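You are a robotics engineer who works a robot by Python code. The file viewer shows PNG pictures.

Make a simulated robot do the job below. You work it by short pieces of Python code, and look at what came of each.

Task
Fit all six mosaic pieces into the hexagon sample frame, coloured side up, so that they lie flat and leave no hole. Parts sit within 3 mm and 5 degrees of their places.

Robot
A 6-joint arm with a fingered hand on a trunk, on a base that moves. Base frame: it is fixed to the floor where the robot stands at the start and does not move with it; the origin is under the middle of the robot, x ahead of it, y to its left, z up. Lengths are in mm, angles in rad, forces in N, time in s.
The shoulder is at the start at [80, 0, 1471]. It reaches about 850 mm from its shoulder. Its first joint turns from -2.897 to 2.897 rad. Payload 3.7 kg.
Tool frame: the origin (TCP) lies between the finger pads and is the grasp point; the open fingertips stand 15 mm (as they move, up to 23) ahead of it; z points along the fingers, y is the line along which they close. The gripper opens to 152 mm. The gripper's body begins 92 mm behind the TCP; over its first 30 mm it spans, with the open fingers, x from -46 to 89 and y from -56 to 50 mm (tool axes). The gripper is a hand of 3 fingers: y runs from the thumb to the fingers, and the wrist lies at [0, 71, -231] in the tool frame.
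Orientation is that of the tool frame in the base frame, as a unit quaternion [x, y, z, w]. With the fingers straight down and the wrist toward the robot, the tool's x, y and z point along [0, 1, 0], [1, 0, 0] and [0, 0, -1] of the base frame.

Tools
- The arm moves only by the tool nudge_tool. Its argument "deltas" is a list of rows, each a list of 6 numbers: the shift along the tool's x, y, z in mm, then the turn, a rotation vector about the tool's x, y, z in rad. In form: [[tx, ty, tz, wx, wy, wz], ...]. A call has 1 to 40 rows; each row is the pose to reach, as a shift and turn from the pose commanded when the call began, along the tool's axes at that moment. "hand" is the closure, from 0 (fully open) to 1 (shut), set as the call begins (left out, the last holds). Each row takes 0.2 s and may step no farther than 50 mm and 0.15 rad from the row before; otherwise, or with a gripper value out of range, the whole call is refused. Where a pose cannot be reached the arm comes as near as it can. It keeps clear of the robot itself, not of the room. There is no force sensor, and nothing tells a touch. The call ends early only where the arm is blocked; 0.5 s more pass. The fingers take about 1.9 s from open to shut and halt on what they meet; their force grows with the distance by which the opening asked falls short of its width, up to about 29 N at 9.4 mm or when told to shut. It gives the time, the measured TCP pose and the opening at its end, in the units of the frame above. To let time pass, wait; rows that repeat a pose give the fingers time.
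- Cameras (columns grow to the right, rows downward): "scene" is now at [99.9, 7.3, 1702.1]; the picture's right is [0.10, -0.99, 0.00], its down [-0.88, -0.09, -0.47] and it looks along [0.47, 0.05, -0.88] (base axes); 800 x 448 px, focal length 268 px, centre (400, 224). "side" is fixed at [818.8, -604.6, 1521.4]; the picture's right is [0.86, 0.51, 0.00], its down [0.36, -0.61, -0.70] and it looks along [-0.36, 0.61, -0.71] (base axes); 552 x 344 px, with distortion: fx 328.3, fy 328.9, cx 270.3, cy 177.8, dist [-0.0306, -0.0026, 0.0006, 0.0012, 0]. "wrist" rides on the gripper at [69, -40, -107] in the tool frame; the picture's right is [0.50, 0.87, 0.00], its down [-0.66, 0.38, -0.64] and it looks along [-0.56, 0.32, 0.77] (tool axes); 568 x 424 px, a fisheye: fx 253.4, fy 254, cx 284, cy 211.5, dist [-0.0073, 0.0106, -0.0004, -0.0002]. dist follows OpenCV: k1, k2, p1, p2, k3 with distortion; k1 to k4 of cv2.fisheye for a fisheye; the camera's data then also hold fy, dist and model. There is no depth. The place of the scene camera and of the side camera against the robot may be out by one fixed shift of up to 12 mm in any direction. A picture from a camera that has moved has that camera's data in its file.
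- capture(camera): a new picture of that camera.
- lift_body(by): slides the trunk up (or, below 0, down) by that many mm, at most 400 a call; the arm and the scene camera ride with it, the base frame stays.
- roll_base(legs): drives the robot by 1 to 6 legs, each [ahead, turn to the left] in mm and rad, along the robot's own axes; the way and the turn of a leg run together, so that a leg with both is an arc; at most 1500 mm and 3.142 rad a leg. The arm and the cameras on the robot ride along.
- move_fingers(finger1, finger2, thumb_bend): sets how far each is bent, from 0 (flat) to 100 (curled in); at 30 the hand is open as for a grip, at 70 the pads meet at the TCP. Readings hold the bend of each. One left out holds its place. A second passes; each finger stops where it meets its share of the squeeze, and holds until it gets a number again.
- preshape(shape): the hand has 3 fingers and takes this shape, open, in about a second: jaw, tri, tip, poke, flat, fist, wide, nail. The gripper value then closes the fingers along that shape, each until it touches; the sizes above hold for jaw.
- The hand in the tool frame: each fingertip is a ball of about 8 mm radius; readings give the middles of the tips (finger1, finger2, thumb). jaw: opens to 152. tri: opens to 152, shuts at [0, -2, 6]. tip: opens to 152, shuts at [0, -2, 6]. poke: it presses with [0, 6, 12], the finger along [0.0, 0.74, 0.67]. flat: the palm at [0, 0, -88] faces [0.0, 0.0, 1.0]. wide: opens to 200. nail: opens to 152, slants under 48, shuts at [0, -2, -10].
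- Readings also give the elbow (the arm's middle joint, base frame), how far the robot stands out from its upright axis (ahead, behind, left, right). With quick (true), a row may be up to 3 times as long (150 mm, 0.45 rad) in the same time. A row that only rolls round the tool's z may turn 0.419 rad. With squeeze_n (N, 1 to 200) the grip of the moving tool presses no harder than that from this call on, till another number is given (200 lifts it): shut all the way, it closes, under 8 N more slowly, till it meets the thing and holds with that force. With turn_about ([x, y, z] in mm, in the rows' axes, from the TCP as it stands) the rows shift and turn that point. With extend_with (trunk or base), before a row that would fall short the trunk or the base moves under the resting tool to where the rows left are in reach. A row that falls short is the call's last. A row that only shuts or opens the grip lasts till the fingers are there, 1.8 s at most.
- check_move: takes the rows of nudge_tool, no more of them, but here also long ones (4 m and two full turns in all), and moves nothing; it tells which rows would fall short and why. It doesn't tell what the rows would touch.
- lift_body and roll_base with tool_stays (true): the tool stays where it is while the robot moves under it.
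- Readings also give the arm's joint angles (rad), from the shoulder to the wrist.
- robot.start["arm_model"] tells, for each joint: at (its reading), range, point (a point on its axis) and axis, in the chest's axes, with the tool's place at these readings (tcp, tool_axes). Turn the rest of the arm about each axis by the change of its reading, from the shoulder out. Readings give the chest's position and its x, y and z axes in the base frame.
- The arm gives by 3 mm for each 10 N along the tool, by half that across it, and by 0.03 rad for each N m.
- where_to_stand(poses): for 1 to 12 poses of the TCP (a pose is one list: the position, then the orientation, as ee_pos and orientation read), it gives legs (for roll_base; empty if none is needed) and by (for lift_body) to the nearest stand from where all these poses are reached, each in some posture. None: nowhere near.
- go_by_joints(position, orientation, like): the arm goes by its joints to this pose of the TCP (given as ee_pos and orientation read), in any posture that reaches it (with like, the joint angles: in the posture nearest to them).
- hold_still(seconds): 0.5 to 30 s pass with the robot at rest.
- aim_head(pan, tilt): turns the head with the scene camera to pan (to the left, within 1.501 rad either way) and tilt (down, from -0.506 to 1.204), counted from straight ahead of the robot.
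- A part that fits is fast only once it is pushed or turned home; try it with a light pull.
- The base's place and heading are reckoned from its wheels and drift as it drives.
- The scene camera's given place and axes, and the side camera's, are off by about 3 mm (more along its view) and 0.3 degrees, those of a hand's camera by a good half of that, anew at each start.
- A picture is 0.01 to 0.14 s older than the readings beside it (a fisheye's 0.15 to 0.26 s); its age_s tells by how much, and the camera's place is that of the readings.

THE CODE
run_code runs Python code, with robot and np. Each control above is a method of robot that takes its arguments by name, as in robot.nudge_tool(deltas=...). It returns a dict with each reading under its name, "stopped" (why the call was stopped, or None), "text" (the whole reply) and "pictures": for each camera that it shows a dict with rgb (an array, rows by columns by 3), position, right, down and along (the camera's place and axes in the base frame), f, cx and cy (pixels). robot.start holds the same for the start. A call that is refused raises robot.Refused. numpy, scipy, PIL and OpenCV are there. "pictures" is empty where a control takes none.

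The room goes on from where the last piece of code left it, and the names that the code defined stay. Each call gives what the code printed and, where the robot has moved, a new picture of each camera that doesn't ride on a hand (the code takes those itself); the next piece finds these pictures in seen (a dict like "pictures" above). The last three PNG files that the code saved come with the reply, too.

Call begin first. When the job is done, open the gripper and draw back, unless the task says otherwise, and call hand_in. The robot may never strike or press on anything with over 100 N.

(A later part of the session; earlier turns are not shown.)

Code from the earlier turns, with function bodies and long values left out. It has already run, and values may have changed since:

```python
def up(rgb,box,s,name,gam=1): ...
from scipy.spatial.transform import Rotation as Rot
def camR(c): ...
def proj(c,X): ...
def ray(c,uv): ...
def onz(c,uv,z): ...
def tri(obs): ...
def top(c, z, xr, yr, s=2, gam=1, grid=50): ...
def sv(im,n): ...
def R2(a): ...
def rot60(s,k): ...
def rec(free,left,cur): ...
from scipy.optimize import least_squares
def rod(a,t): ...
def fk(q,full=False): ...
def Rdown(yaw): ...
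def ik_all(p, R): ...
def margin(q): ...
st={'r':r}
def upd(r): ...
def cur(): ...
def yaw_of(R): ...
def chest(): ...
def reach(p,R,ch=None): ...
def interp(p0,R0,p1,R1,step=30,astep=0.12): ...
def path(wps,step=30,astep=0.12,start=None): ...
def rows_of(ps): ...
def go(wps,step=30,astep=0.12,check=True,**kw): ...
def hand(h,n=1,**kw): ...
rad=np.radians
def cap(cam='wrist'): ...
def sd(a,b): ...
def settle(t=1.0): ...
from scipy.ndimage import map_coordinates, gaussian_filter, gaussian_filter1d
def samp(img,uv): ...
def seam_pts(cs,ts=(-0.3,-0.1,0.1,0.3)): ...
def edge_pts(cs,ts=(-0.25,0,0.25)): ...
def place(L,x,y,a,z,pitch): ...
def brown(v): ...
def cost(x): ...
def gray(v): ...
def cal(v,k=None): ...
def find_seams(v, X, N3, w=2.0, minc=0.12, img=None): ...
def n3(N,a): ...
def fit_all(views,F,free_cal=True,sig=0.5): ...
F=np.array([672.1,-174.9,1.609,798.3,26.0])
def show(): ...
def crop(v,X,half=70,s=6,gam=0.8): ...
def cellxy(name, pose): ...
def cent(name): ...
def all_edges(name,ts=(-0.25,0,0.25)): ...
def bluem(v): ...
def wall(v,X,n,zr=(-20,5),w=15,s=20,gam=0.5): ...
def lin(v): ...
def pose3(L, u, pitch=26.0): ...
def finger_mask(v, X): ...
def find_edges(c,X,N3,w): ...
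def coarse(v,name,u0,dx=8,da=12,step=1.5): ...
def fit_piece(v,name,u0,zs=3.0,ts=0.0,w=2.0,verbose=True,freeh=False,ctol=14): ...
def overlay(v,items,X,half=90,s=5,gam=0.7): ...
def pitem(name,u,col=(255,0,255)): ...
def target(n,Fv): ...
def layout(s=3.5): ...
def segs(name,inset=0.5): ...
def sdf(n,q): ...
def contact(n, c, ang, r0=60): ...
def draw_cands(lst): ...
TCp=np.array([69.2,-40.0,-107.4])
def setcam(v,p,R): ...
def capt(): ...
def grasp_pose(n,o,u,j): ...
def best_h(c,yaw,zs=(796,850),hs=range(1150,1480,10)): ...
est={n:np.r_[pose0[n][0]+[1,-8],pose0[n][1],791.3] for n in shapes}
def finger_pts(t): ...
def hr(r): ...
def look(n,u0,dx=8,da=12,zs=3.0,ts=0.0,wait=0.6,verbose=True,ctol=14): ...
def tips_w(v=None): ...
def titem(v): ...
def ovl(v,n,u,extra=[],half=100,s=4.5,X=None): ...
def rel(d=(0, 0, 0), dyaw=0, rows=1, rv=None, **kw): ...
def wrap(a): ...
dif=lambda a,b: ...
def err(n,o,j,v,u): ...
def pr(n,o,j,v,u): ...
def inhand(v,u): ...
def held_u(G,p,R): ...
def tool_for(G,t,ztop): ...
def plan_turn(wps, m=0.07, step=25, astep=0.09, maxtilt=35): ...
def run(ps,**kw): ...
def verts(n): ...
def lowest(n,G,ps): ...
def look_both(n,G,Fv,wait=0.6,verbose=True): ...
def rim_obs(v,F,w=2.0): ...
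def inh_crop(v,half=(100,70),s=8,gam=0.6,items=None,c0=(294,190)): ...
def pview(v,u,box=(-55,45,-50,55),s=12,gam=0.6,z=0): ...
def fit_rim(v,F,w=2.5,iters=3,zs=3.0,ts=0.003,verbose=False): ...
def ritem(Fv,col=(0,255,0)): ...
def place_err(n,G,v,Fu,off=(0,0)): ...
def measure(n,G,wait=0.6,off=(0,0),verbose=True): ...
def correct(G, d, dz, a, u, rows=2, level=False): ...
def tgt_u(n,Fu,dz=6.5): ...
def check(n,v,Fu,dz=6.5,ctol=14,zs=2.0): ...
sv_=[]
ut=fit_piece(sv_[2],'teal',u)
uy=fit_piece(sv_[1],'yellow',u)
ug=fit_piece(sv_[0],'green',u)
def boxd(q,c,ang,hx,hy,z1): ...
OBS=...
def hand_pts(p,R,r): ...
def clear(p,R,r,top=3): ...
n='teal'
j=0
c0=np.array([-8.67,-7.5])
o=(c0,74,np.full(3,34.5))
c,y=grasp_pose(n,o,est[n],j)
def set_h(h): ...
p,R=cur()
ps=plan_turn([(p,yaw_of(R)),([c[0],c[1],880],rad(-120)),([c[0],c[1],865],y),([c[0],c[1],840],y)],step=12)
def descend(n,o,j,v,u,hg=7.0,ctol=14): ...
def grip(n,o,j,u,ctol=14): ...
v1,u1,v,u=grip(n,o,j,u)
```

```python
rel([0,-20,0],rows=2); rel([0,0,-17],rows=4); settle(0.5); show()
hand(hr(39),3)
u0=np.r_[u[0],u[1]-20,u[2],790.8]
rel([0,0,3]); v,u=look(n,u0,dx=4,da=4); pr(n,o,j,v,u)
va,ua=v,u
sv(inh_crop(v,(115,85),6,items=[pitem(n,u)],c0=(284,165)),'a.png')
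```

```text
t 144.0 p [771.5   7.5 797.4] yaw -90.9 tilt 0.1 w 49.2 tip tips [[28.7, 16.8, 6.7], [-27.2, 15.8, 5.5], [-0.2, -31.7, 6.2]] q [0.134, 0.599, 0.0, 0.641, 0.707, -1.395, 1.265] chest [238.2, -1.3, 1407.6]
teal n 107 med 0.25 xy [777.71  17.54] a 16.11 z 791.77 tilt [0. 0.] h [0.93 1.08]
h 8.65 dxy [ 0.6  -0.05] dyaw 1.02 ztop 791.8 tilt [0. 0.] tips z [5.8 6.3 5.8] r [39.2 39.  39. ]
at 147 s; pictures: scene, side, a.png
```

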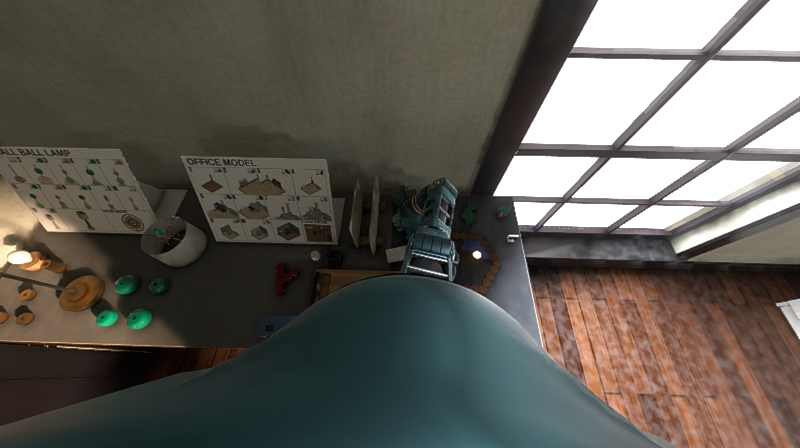

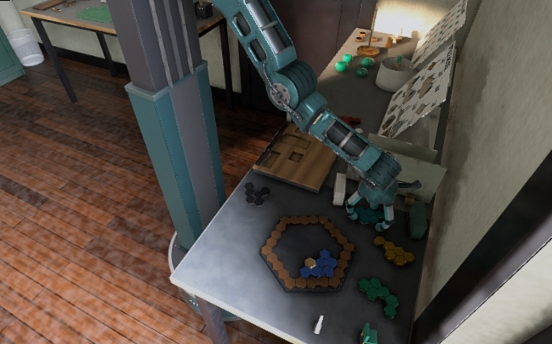

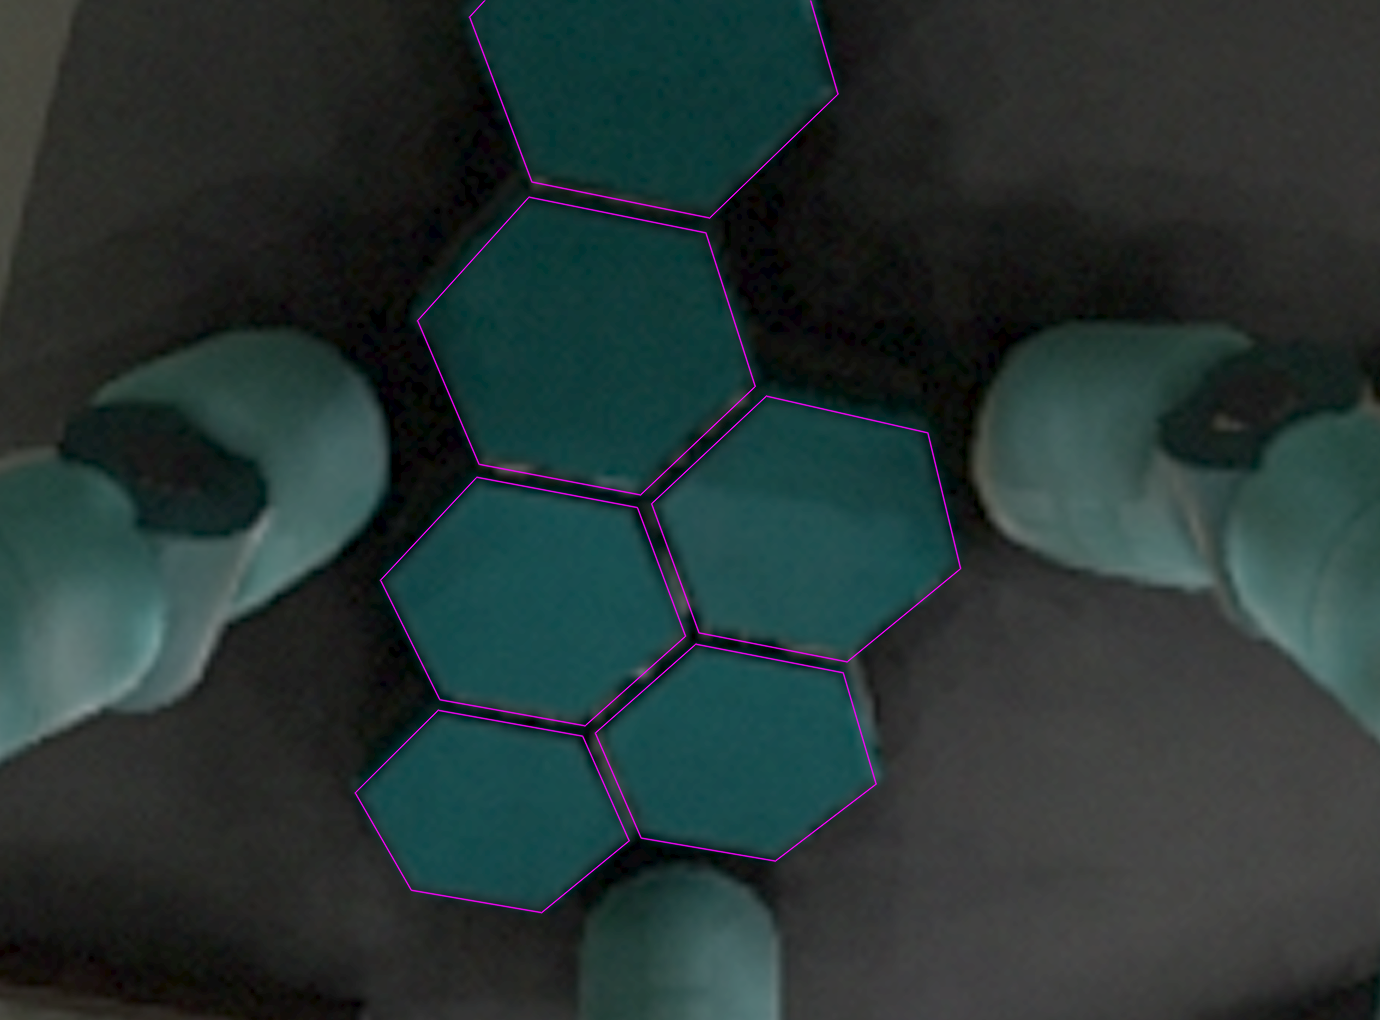

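```python
rel([0,0,-1.5]); v,u=look(n,u,dx=0,verbose=False); pr(n,o,j,v,u); show()
ims=[]
for hh in (hr(35),hr(32),1.0):
    hand(hh,3,squeeze_n=6); v,u=look(n,u,dx=2,da=3,ts=0.01,zs=3,verbose=False); pr(n,o,j,v,u)
    ims.append(inh_crop(v,(90,60),5,items=[pitem(n,u)],c0=(284,190)))
sv(np.vstack(ims),'a.png')
```

```text
h 7.20 dxy [0.2  0.02] dyaw 1.13 ztop 791.3 tilt [0. 0.] tips z [5.8 6.3 5.8] r [39.2 39.  39. ]
t 147.9 p [770.2   9.9 799.2] yaw -90.9 tilt 0.0 w 62.5 tip tips [[33.7, 20.0, 5.8], [-33.3, 20.3, 6.3], [-0.2, -39.0, 5.8]] q [0.136, 0.595, 0.0, 0.653, 0.707, -1.401, 1.271] chest [238.1, -1.3, 1407.6]
h 6.58 dxy [-0.2   0.92] dyaw 0.90 ztop 791.9 tilt [ 1.2 -0. ] tips z [7.1 5.7 5.7] r [34.6 36.4 36. ]
h 3.72 dxy [0.42 1.31] dyaw 1.91 ztop 794.6 tilt [ 2.2 -1.7] tips z [4.9 6.  5.5] r [32.2 32.7 33. ]
h 2.85 dxy [0.79 1.5 ] dyaw 2.22 ztop 795.5 tilt [ 2.3 -2.6] tips z [4.9 6.  5.5] r [32.2 32.7 33. ]
at 153 s; pictures: scene, side, a.png
```

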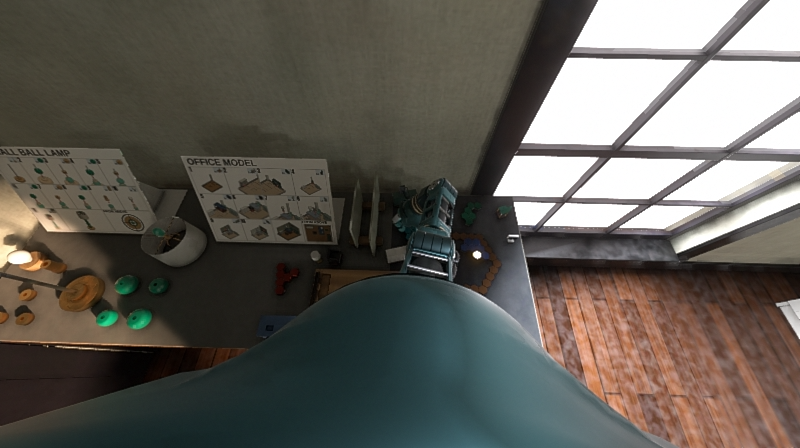

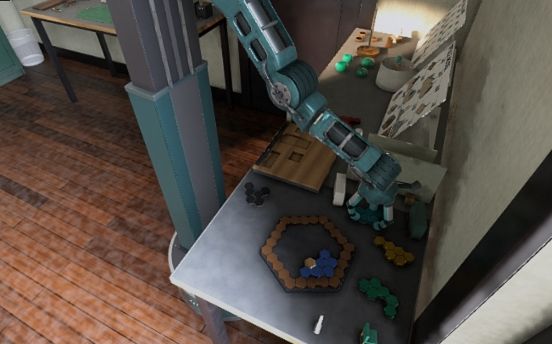

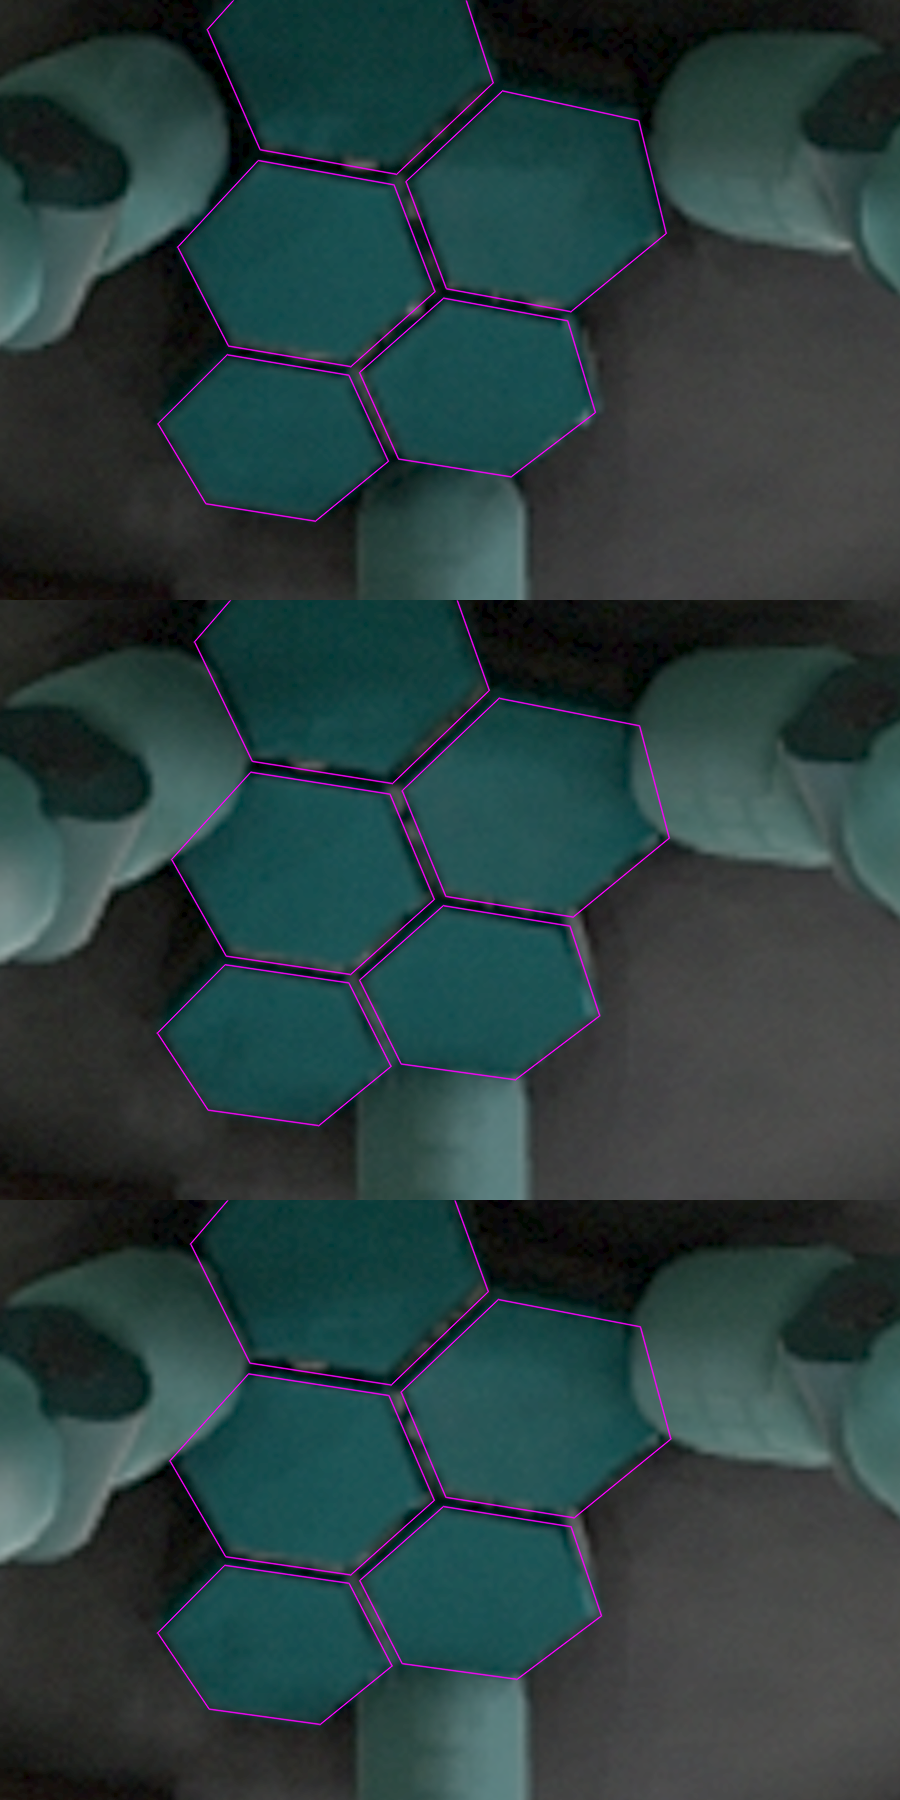

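```python
hand(hr(39),3); rel([0,0,3.0],rows=2)
u0=np.r_[u[0],u[1],u[2],791]
v,u=look(n,u0,dx=4,da=4,verbose=False); pr(n,o,j,v,u); show()
ims=[inh_crop(v,(90,60),5,items=[pitem(n,u)],c0=(284,190))]
for hh in (1.0,):
    hand(hh,3,squeeze_n=6); v,u=look(n,u,dx=2,da=3,ts=0.01,zs=3,verbose=False); pr(n,o,j,v,u)
    ims.append(inh_crop(v,(90,60),5,items=[pitem(n,u)],c0=(284,190)))
sv(np.vstack(ims),'a.png')
```

```text
h 10.19 dxy [-1.38  0.75] dyaw 2.10 ztop 790.8 tilt [ 0. -0.] tips z [5.7 6.3 6.3] r [39.7 39.  39.1]
t 156.0 p [770.9   9.2 801.1] yaw -90.9 tilt 0.2 w 61.4 tip tips [[34.7, 19.3, 5.7], [-34.0, 19.1, 6.3], [0.6, -39.1, 6.3]] q [0.136, 0.586, 0.0, 0.681, 0.703, -1.415, 1.285] chest [238.1, -1.3, 1407.6]
h 9.58 dxy [-0.93  0.29] dyaw 2.81 ztop 791.8 tilt [ 0.5 -0.7] tips z [5.8 5.9 6.9] r [32.4 32.1 30.9]
at 158 s; pictures: scene, side, a.png
```

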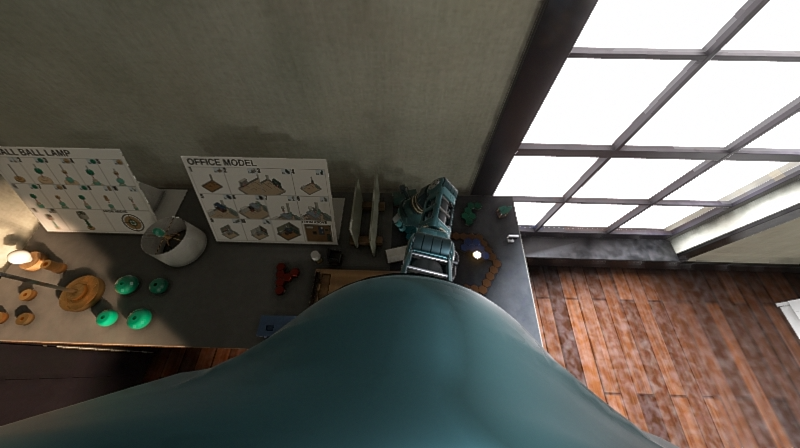

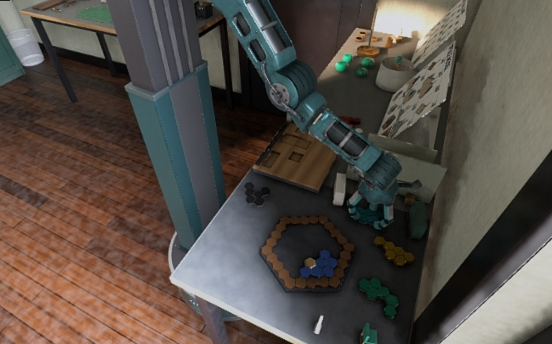

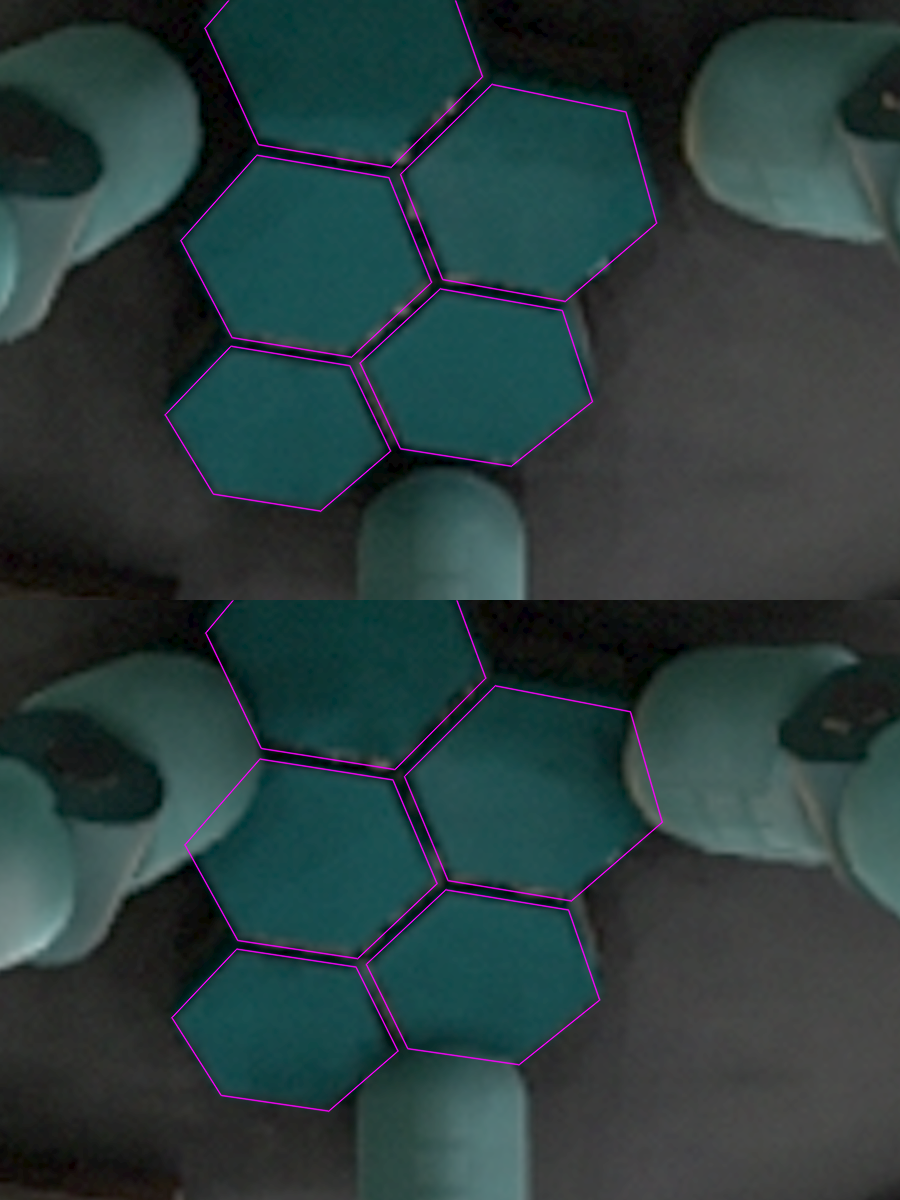

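```python
def held_look(n,G,wait=0.6,ctol=14):
    settle(wait); v=capt(); u=fit_piece(v,n,held_u(G,*v['tool']),zs=3,ts=0.02,verbose=False,ctol=ctol); g=inhand(v,u)
    print('in hand',g[0].round(2),'rot',np.degrees(Rot.from_matrix(G[1].T@g[1]).as_rotvec()).round(2),'tilt',np.degrees(u[4:6]).round(1),'ztop %.1f'%u[3]); return v,u,g
G=inhand(v,u); print(G[0]); va=v
rel([0,0,6],rows=3); v,u,g=held_look(n,G); vb=v
v,u,g=held_look(n,G,5)
sv(np.vstack([inh_crop(x,(90,60),5,c0=(284,190)) for x in (va,vb,v)]),'a.png')
```

```text
[  4.8663112  -10.15170218   9.59088197]
in hand [  3.87 -11.71  15.75] rot [-3.15  6.26  1.71] tilt [-4.3  4.2] ztop 792.1
in hand [  7.75 -13.17   5.67] rot [-0.47 -0.63  1.68] tilt [ 0.4 -1.4] ztop 802.2
at 165 s; pictures: scene, side, a.png
```

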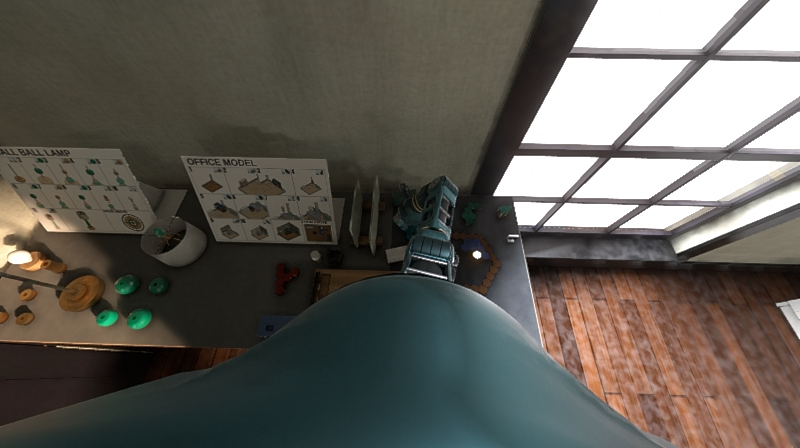

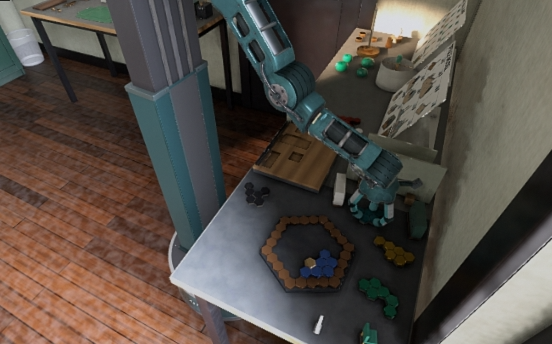

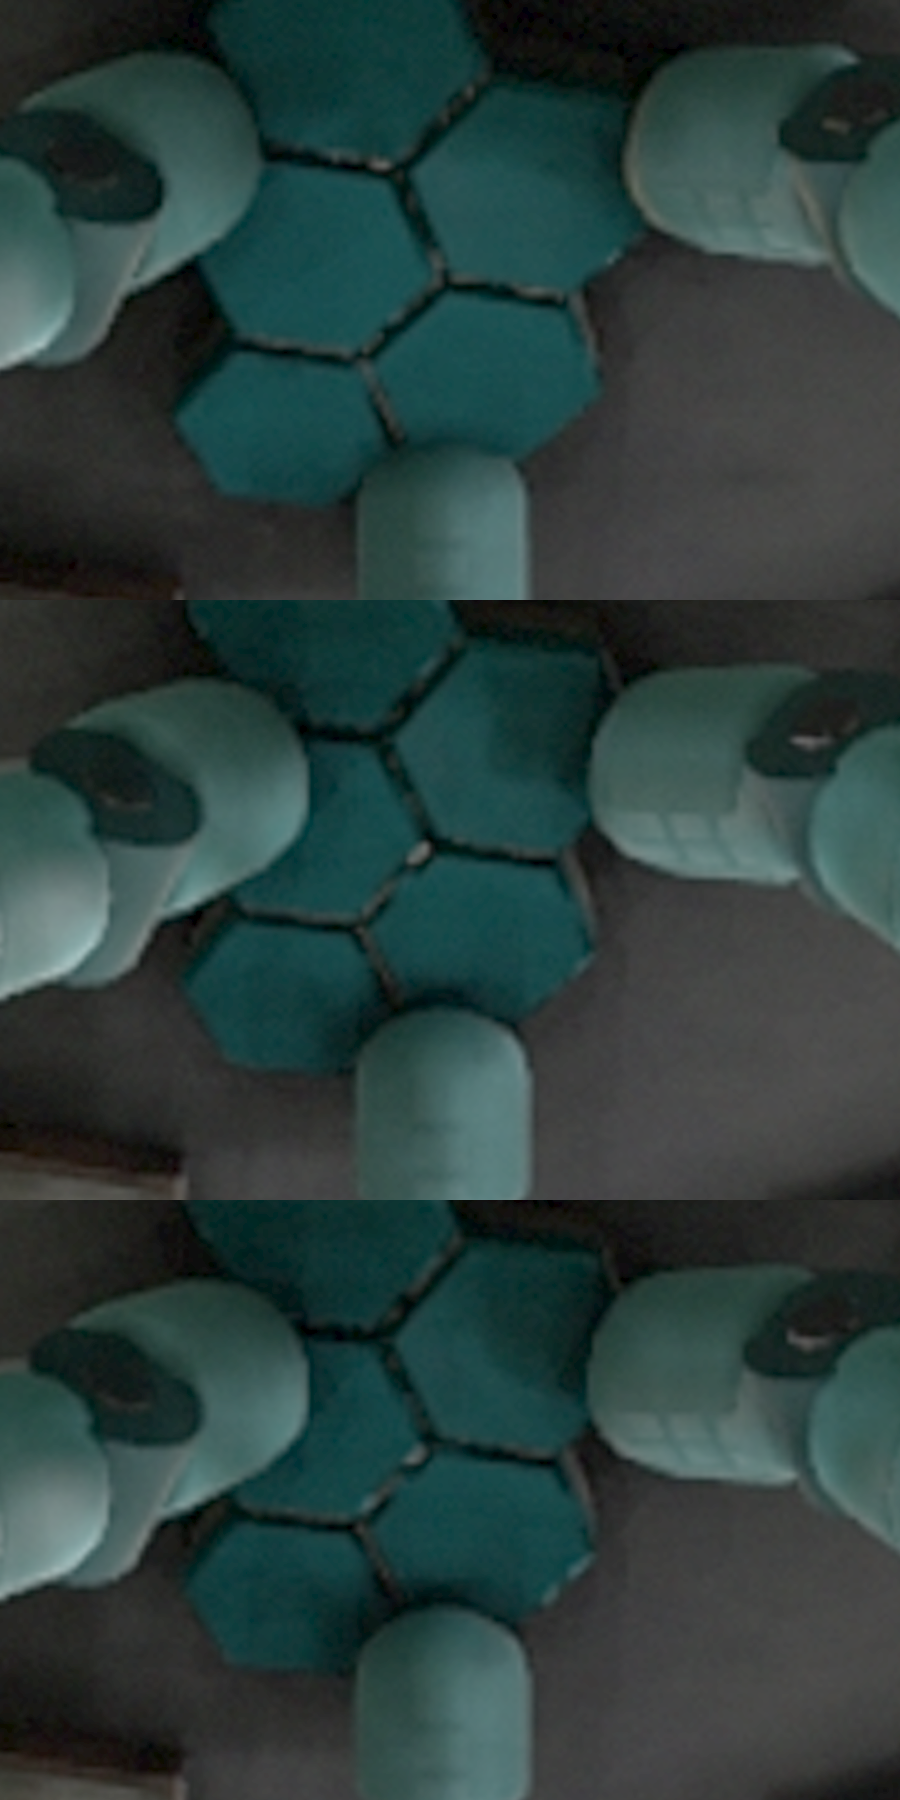

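```python
hand(hr(39),3)
v,u=look(n,np.r_[777,18,rad(19),791],dx=5,da=6); pr(n,o,j,v,u)
o=(np.array([-8.67,-7.5]),71,np.full(3,34.1))
d,h,a=err(n,o,j,v,u); rel(np.r_[d,8.3-h],a,rows=3); v,u=look(n,u,dx=0,verbose=False); pr(n,o,j,v,u); show()
hand(1.0,3,squeeze_n=8); v,u=look(n,u,dx=2,da=3,ts=0.01,zs=3,verbose=False); pr(n,o,j,v,u)
G=inhand(v,u); print(G[0]); va=v
rel([0,0,6],rows=3); v,u,g=held_look(n,G); vb=v; show()
v,u,g=held_look(n,G,4)
sv(np.vstack([inh_crop(x,(90,60),5,c0=(284,190)) for x in (va,vb,v)]),'a.png')
```

```text
teal n 100 med 0.29 xy [775.44  19.99] a 21.41 z 791.73 tilt [ 0. -0.] h [0.9  0.93]
h 15.96 dxy [-0.52  2.12] dyaw 6.20 ztop 791.7 tilt [ 0. -0.] tips z [7.1 6.4 6.6] r [37.9 38.7 39.1]
h 8.55 dxy [ 0.72 -0.11] dyaw 0.38 ztop 791.7 tilt [ 0. -0.] tips z [7.1 6.4 6.6] r [37.9 38.7 39.1]
t 168.2 p [770.3  10.5 800.2] yaw -87.8 tilt 0.2 w 60.1 tip tips [[32.6, 19.3, 7.1], [-33.7, 19.1, 6.4], [-0.9, -39.1, 6.6]] q [0.129, 0.607, 0.0, 0.634, 0.696, -1.428, 1.23] chest [238.1, -1.3, 1407.6]
h 5.06 dxy [1.44 1.08] dyaw 0.87 ztop 795.1 tilt [ 2.8 -2. ] tips z [6.3 5.4 5.8] r [32.8 30.9 31.3]
[  7.08813919 -11.01039116   5.07393293]
in hand [  7.07 -11.07   5.31] rot [-0.11  0.49  0.06] tilt [ 2.5 -1.5] ztop 801.2
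t 171.7 p [769.4  10.5 806.5] yaw -87.8 tilt 0.2 w 46.9 tip tips [[28.3, 16.6, 6.3], [-26.6, 15.7, 5.4], [0.0, -31.3, 5.8]] q [0.129, 0.592, 0.0, 0.693, 0.693, -1.459, 1.258] chest [238.2, -1.3, 1407.6]
in hand [  5.7  -10.44   8.14] rot [0.58 2.66 0.02] tilt [2.3 0.8] ztop 798.3
at 176 s; pictures: scene, side, a.png
```

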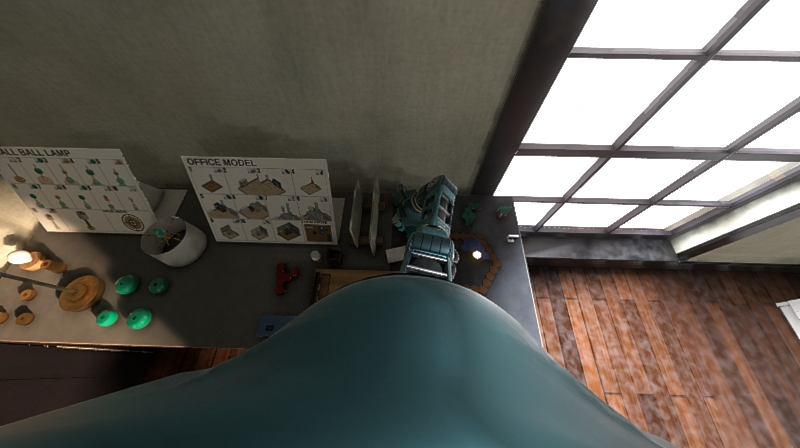

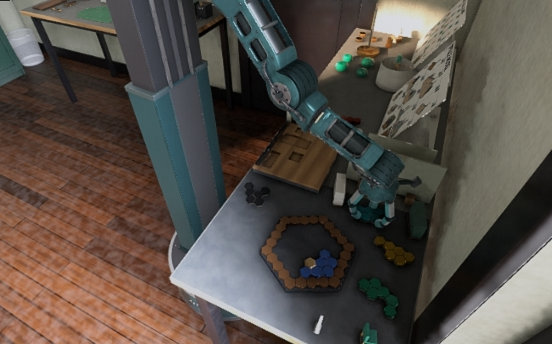

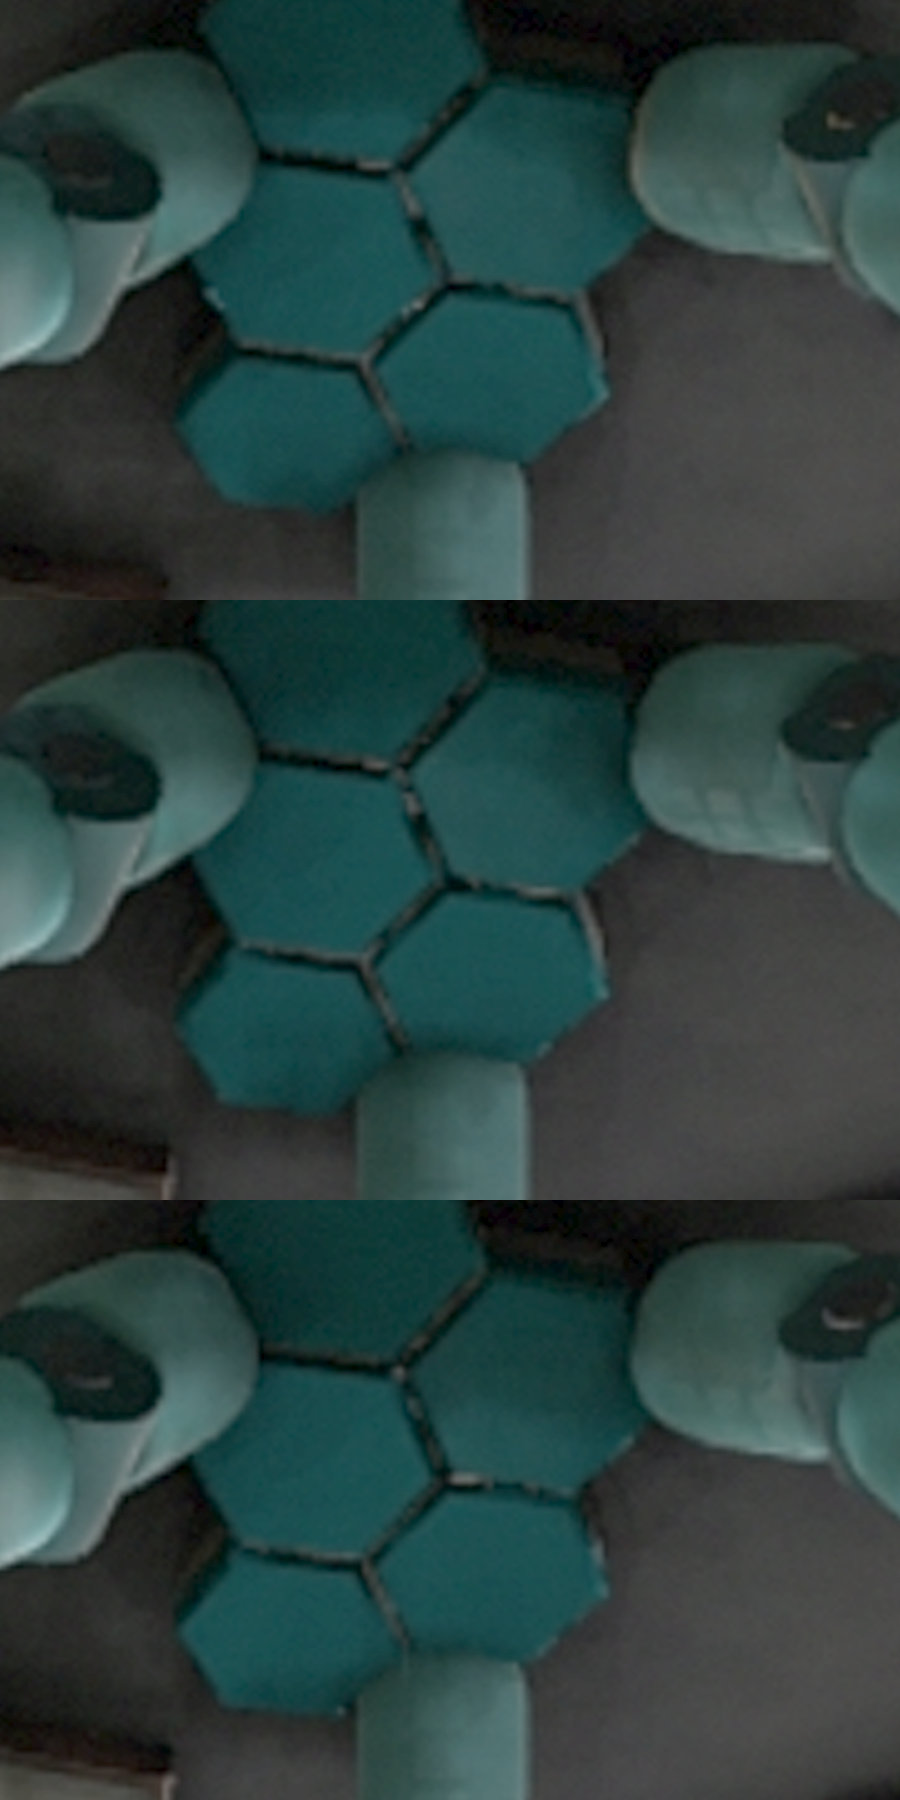

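```python
def feat(v):
    if 'ft' not in v:
        g=np.sqrt(v['rgb'].astype(float)/255)*100
        v['ft']=np.stack([gaussian_filter(g[...,i],0.9)-gaussian_filter(g[...,i],4) for i in range(3)],-1)
    return v['ft']
def band_pts(n):
    E,N,inn=all_edges(n,np.linspace(-0.4,0.4,7)); out=[]
    for t in np.arange(-2.5,0.6,0.5): out.append((E+N*t/26)[(t<=0)|~inn])
    return np.vstack(out)
def align(n,va,ua,vb,ub0,verbose=True):
    L=band_pts(n); Xa=pose3(L,ua); uva=proj(va,Xa); uvb=proj(vb,pose3(L,ub0))
    ins=lambda uv:(uv[:,0]>4)&(uv[:,0]<563)&(uv[:,1]>4)&(uv[:,1]<419)
    ok=~finger_mask(va,Xa)&~finger_mask(vb,pose3(L,ub0))&ins(uva)&ins(uvb); L=L[ok]; A=samp(feat(va),uva[ok])
    def f(x): return (samp(feat(vb),proj(vb,pose3(L,x[:6])))*x[6]-A).ravel()
    o=least_squares(f,np.r_[ub0,1.0],loss='soft_l1',f_scale=1.5,x_scale=[1,1,.01,1,.01,.01,.1],diff_step=None)
    if verbose: print('align rms',np.sqrt(np.mean(o.fun**2)).round(2),'of',A.std().round(2),'gain',o.x[6].round(2),end=' ')
    return o.x[:6]
vc=v
sv(np.hstack([ovl(x,n,x['fit_teal'][0],half=130,s=3,X=x['tool'][0]+x['tool'][1]@np.array([15,-15,7])) for x in (vb,vc)]),'a.png')
for x in (va,vb,vc):
    print(len(x['fit_teal'][1]))
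    for h0 in (4,8):
        u0=held_u((G[0]+(h0-G[0][2])*(G[0]-TCp)/(G[0]-TCp)[2],G[1]),*x['tool']); u0[4:]=0
        uu=fit_piece(x,n,u0,zs=3,ts=0.0,verbose=False); print('  flat',inhand(x,uu)[0].round(2),end='')
    print()
```

```text
91
  flat [  4.84 -10.28   9.2 ]  flat [  4.69 -10.27   9.4 ]
91
  flat [  5.13 -10.52   9.02]  flat [  5.22 -10.45   8.74]
92
  flat [  5.78 -10.55   7.84]  flat [  5.81 -10.59   7.8 ]
at 176 s; pictures: a.png
```

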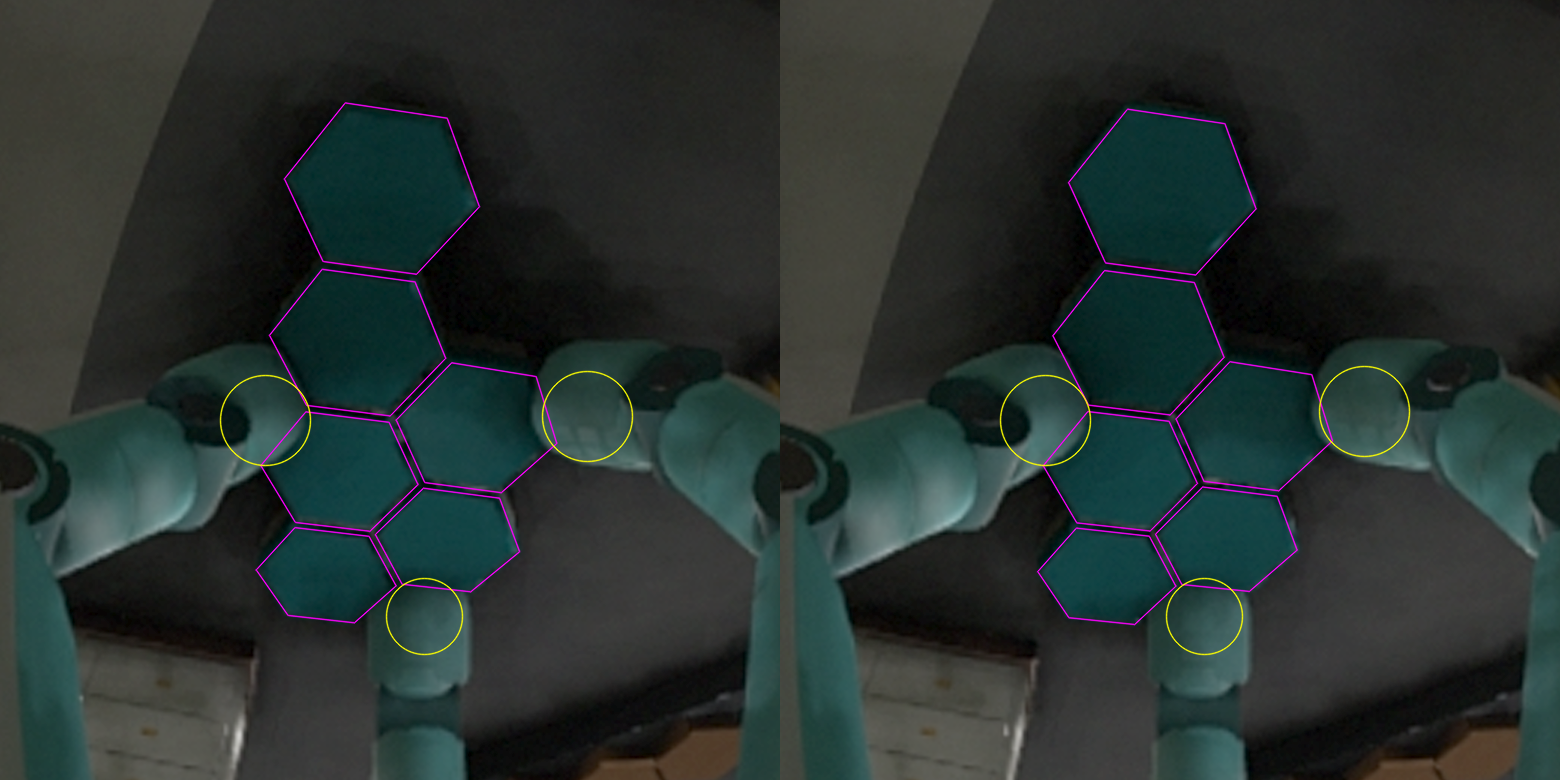

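```python
ua=fit_piece(va,n,np.r_[held_u(G,*va['tool'])[:3],va['tool'][0][2]-8.55],zs=0.05,verbose=False); Ga=inhand(va,ua)
for x in (vb,vc):
    ux=align(n,va,ua,x,held_u(Ga,*x['tool'])); g=inhand(x,ux); print((g[0]-Ga[0]).round(2),np.degrees(Rot.from_matrix(Ga[1].T@g[1]).as_rotvec()).round(2))
rel([0,0,-5.8],rows=3); hand(hr(39),3)
def look_flat(n,u0,dx=3,da=3,wait=0.6,ctol=14,zs=0.6):
    u0=np.r_[u0[:3],791.0]; return look(n,u0,dx=dx,da=da,zs=zs,verbose=False,wait=wait,ctol=ctol)
v,u=look_flat(n,ua); pr(n,o,j,v,u)
d,h,a=err(n,o,j,v,u); rel(np.r_[d*0.5,7.0-h],a*0.5,rows=2); v,u=look_flat(n,u,0); pr(n,o,j,v,u); show()
def grip(n,v0,u0,lift=10):
    hand(1.0,3,squeeze_n=8); settle(0.6); v1=capt()
    uc=coarse(v1,n,u0[:4],3,6,0.75); uc=fit_piece(v1,n,uc,zs=0.1,verbose=False)
    u1=align(n,v0,u0,v1,uc); print('moved on closing',(u1-u0)[[0,1,3]].round(2),np.degrees((u1-u0)[[2,4,5]]).round(2))
    G1=inhand(v1,u1); print('G',G1[0].round(2),'tips r',np.hypot(*np.array(v1['tips'])[:,:2].T).round(1))
    rel([0,0,lift],rows=4); settle(1.5); v2=capt(); u2=align(n,v1,u1,v2,held_u(G1,*v2['tool'])); g=inhand(v2,u2)
    print('moved on lifting',(g[0]-G1[0]).round(2),np.degrees(Rot.from_matrix(G1[1].T@g[1]).as_rotvec()).round(2))
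    X=v2['tool'][0]+v2['tool'][1]@g[0]
    sv(np.hstack([ovl(v1,n,u1,half=125,s=3),ovl(v2,n,u2,half=125,s=3)]),'a.png')
    return v2,u2,g
v,u,G=grip(n,v,u); vg,ug_=v,u
```

```text
align rms 1.77 of 4.25 gain 0.99 [-0.2   0.05  0.53] [-0.37  0.67  0.17]
align rms 2.3 of 4.25 gain 0.97 [-0.19  0.18  0.89] [0.46 1.47 0.14]
h 8.70 dxy [-0.52  0.47] dyaw 1.30 ztop 790.8 tilt [ 0. -0.] tips z [6.1 6.9 5.4] r [38.9 39.8 39. ]
h 7.19 dxy [-0.48  0.49] dyaw 0.75 ztop 791.3 tilt [ 0. -0.] tips z [6.1 6.9 5.4] r [38.9 39.8 39. ]
t 180.4 p [770.7  10.2 798.3] yaw -87.3 tilt 0.2 w 60.7 tip tips [[34.1, 18.8, 6.1], [-34.0, 20.7, 6.9], [0.3, -39.0, 5.4]] q [0.129, 0.62, 0.0, 0.606, 0.696, -1.419, 1.213] chest [238.1, -1.3, 1407.6]
align rms 2.66 of 4.46 gain 0.91 moved on closing [-0.1  -0.11  0.22] [0.79 0.12 0.5 ]
G [  5.18 -10.37   6.69] tips r [32.2 31.1 32.1]
align rms 1.5 of 4.29 gain 0.99 moved on lifting [0.03 0.03 0.03] [-0.14  0.09  0.04]
at 185 s; pictures: scene, side, a.png
```

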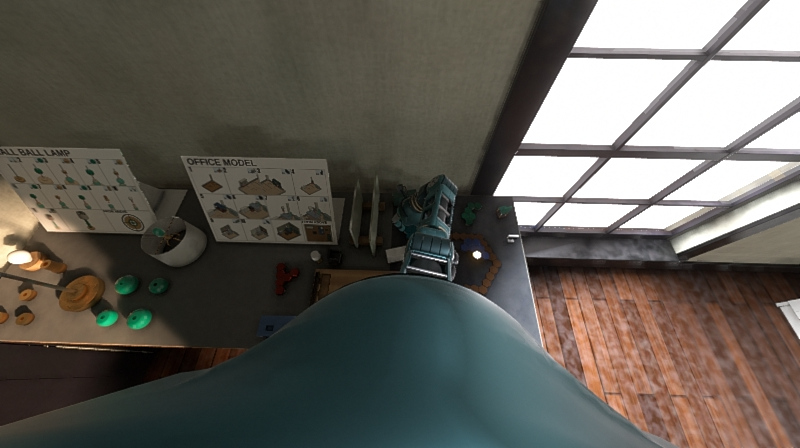

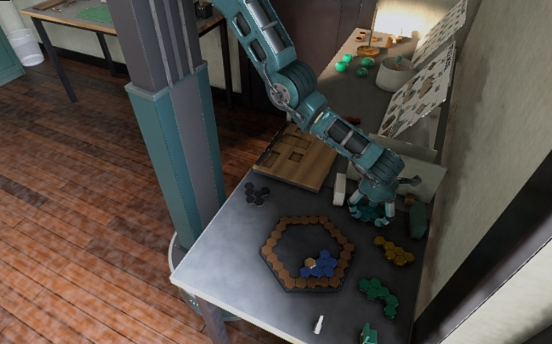

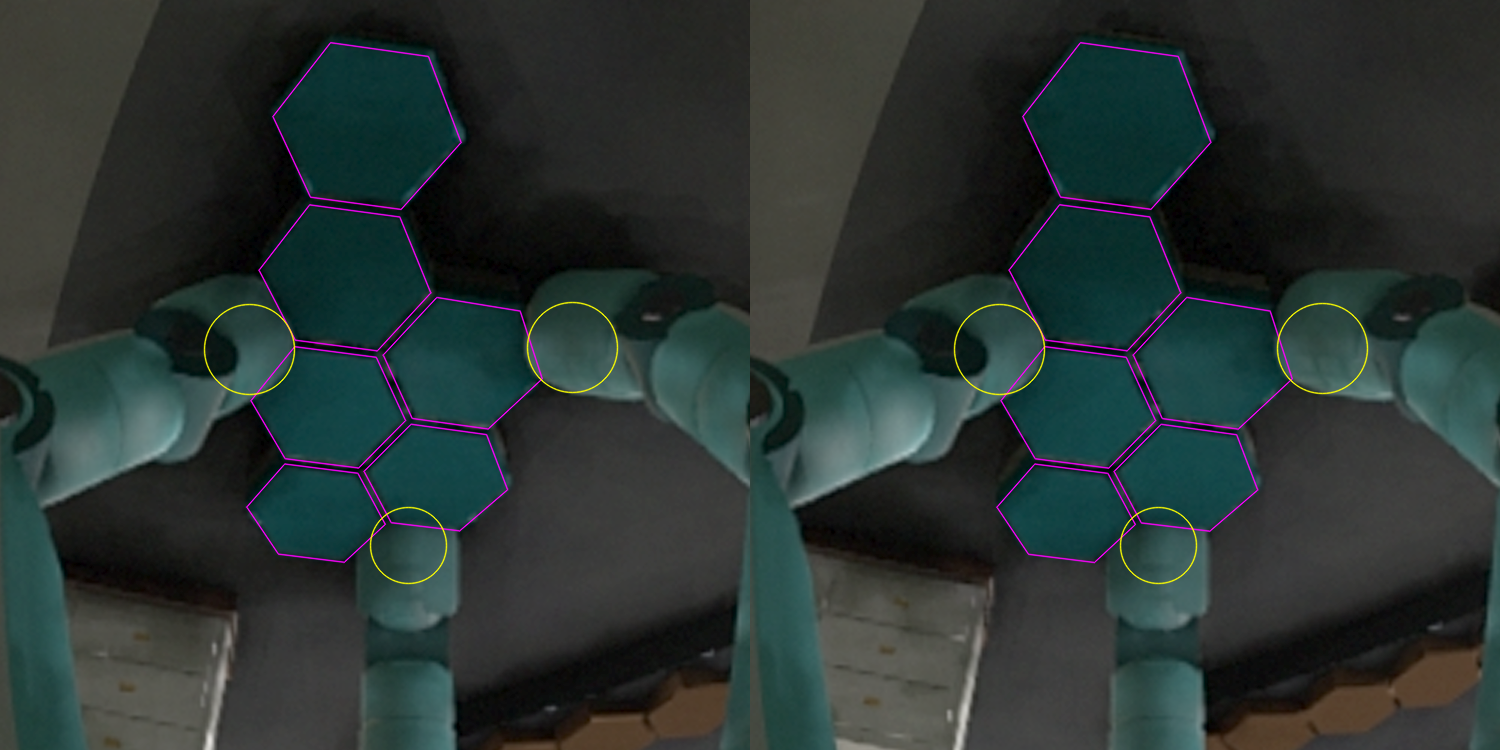

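```python
def carry(n,G,vias,zend=850,r=33,m=0.07):
    pt,Rt=tool_for(G,target(n,F),830); yt=yaw_of(Rt); p,R=cur()
    ps=plan_turn([(p,yaw_of(R))]+vias+[([pt[0],pt[1],zend],yt)],m=m)
    lo=lowest(n,G,ps); print('to',pt.round(1),np.degrees(yt).round(1),'lowest',lo[3:].min().round(),'clear',min([clear(*x,r,1)[0] for x in ps],key=lambda a:a[1]))
    return ps
p,R=cur(); y0=yaw_of(R)
ps=carry(n,G,[([p[0],p[1],860],y0),([750,-120,870],rad(-75)),([735,-150,870],rad(-30)),([735,-150,870],rad(20))])
run(ps); show()
st['F']=F
v,d,h,a,u=measure(n,G)
sv(ovl(v,n,u,[ritem(st['F'])],half=170,s=3),'a.png'); sv(inh_crop(v,(115,125),5,items=[pitem(n,u)],c0=(284,130)),'b.png')
```

```text
rows 33 tilt max 31.0 ends 0.0 10.0 margin 0.07 max dq 0.1 min elbow 0.86
to [ 723.2 -133.6  836.7] 41.6 lowest 821.0 clear ('white', 25.5)
t 192.0 p [ 722.7 -132.4  850.4] yaw 42.0 tilt 10.0 w 48.4 tip tips [[27.9, 16.0, 5.6], [-27.2, 15.1, 5.9], [-0.2, -32.1, 5.6]] q [0.173, 0.398, 0.0, 1.215, -0.579, -1.873, -0.951] chest [238.4, -1.5, 1407.6]
rim n 37 rms 0.19 [ 670.7   -173.538    1.611  798.335] tilt [0.31 0.08] sd [0.12 0.11 0.32]
err xy [-3.69  2.08] yaw 0.09 bottom over rim 32.75 tilt [-3.29 -9.88] | in-hand fit [ 0.62 -0.26 -0.78] [ 0.12 -0.51  0.  ]
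at 193 s; pictures: scene, side, a.png, b.png
```

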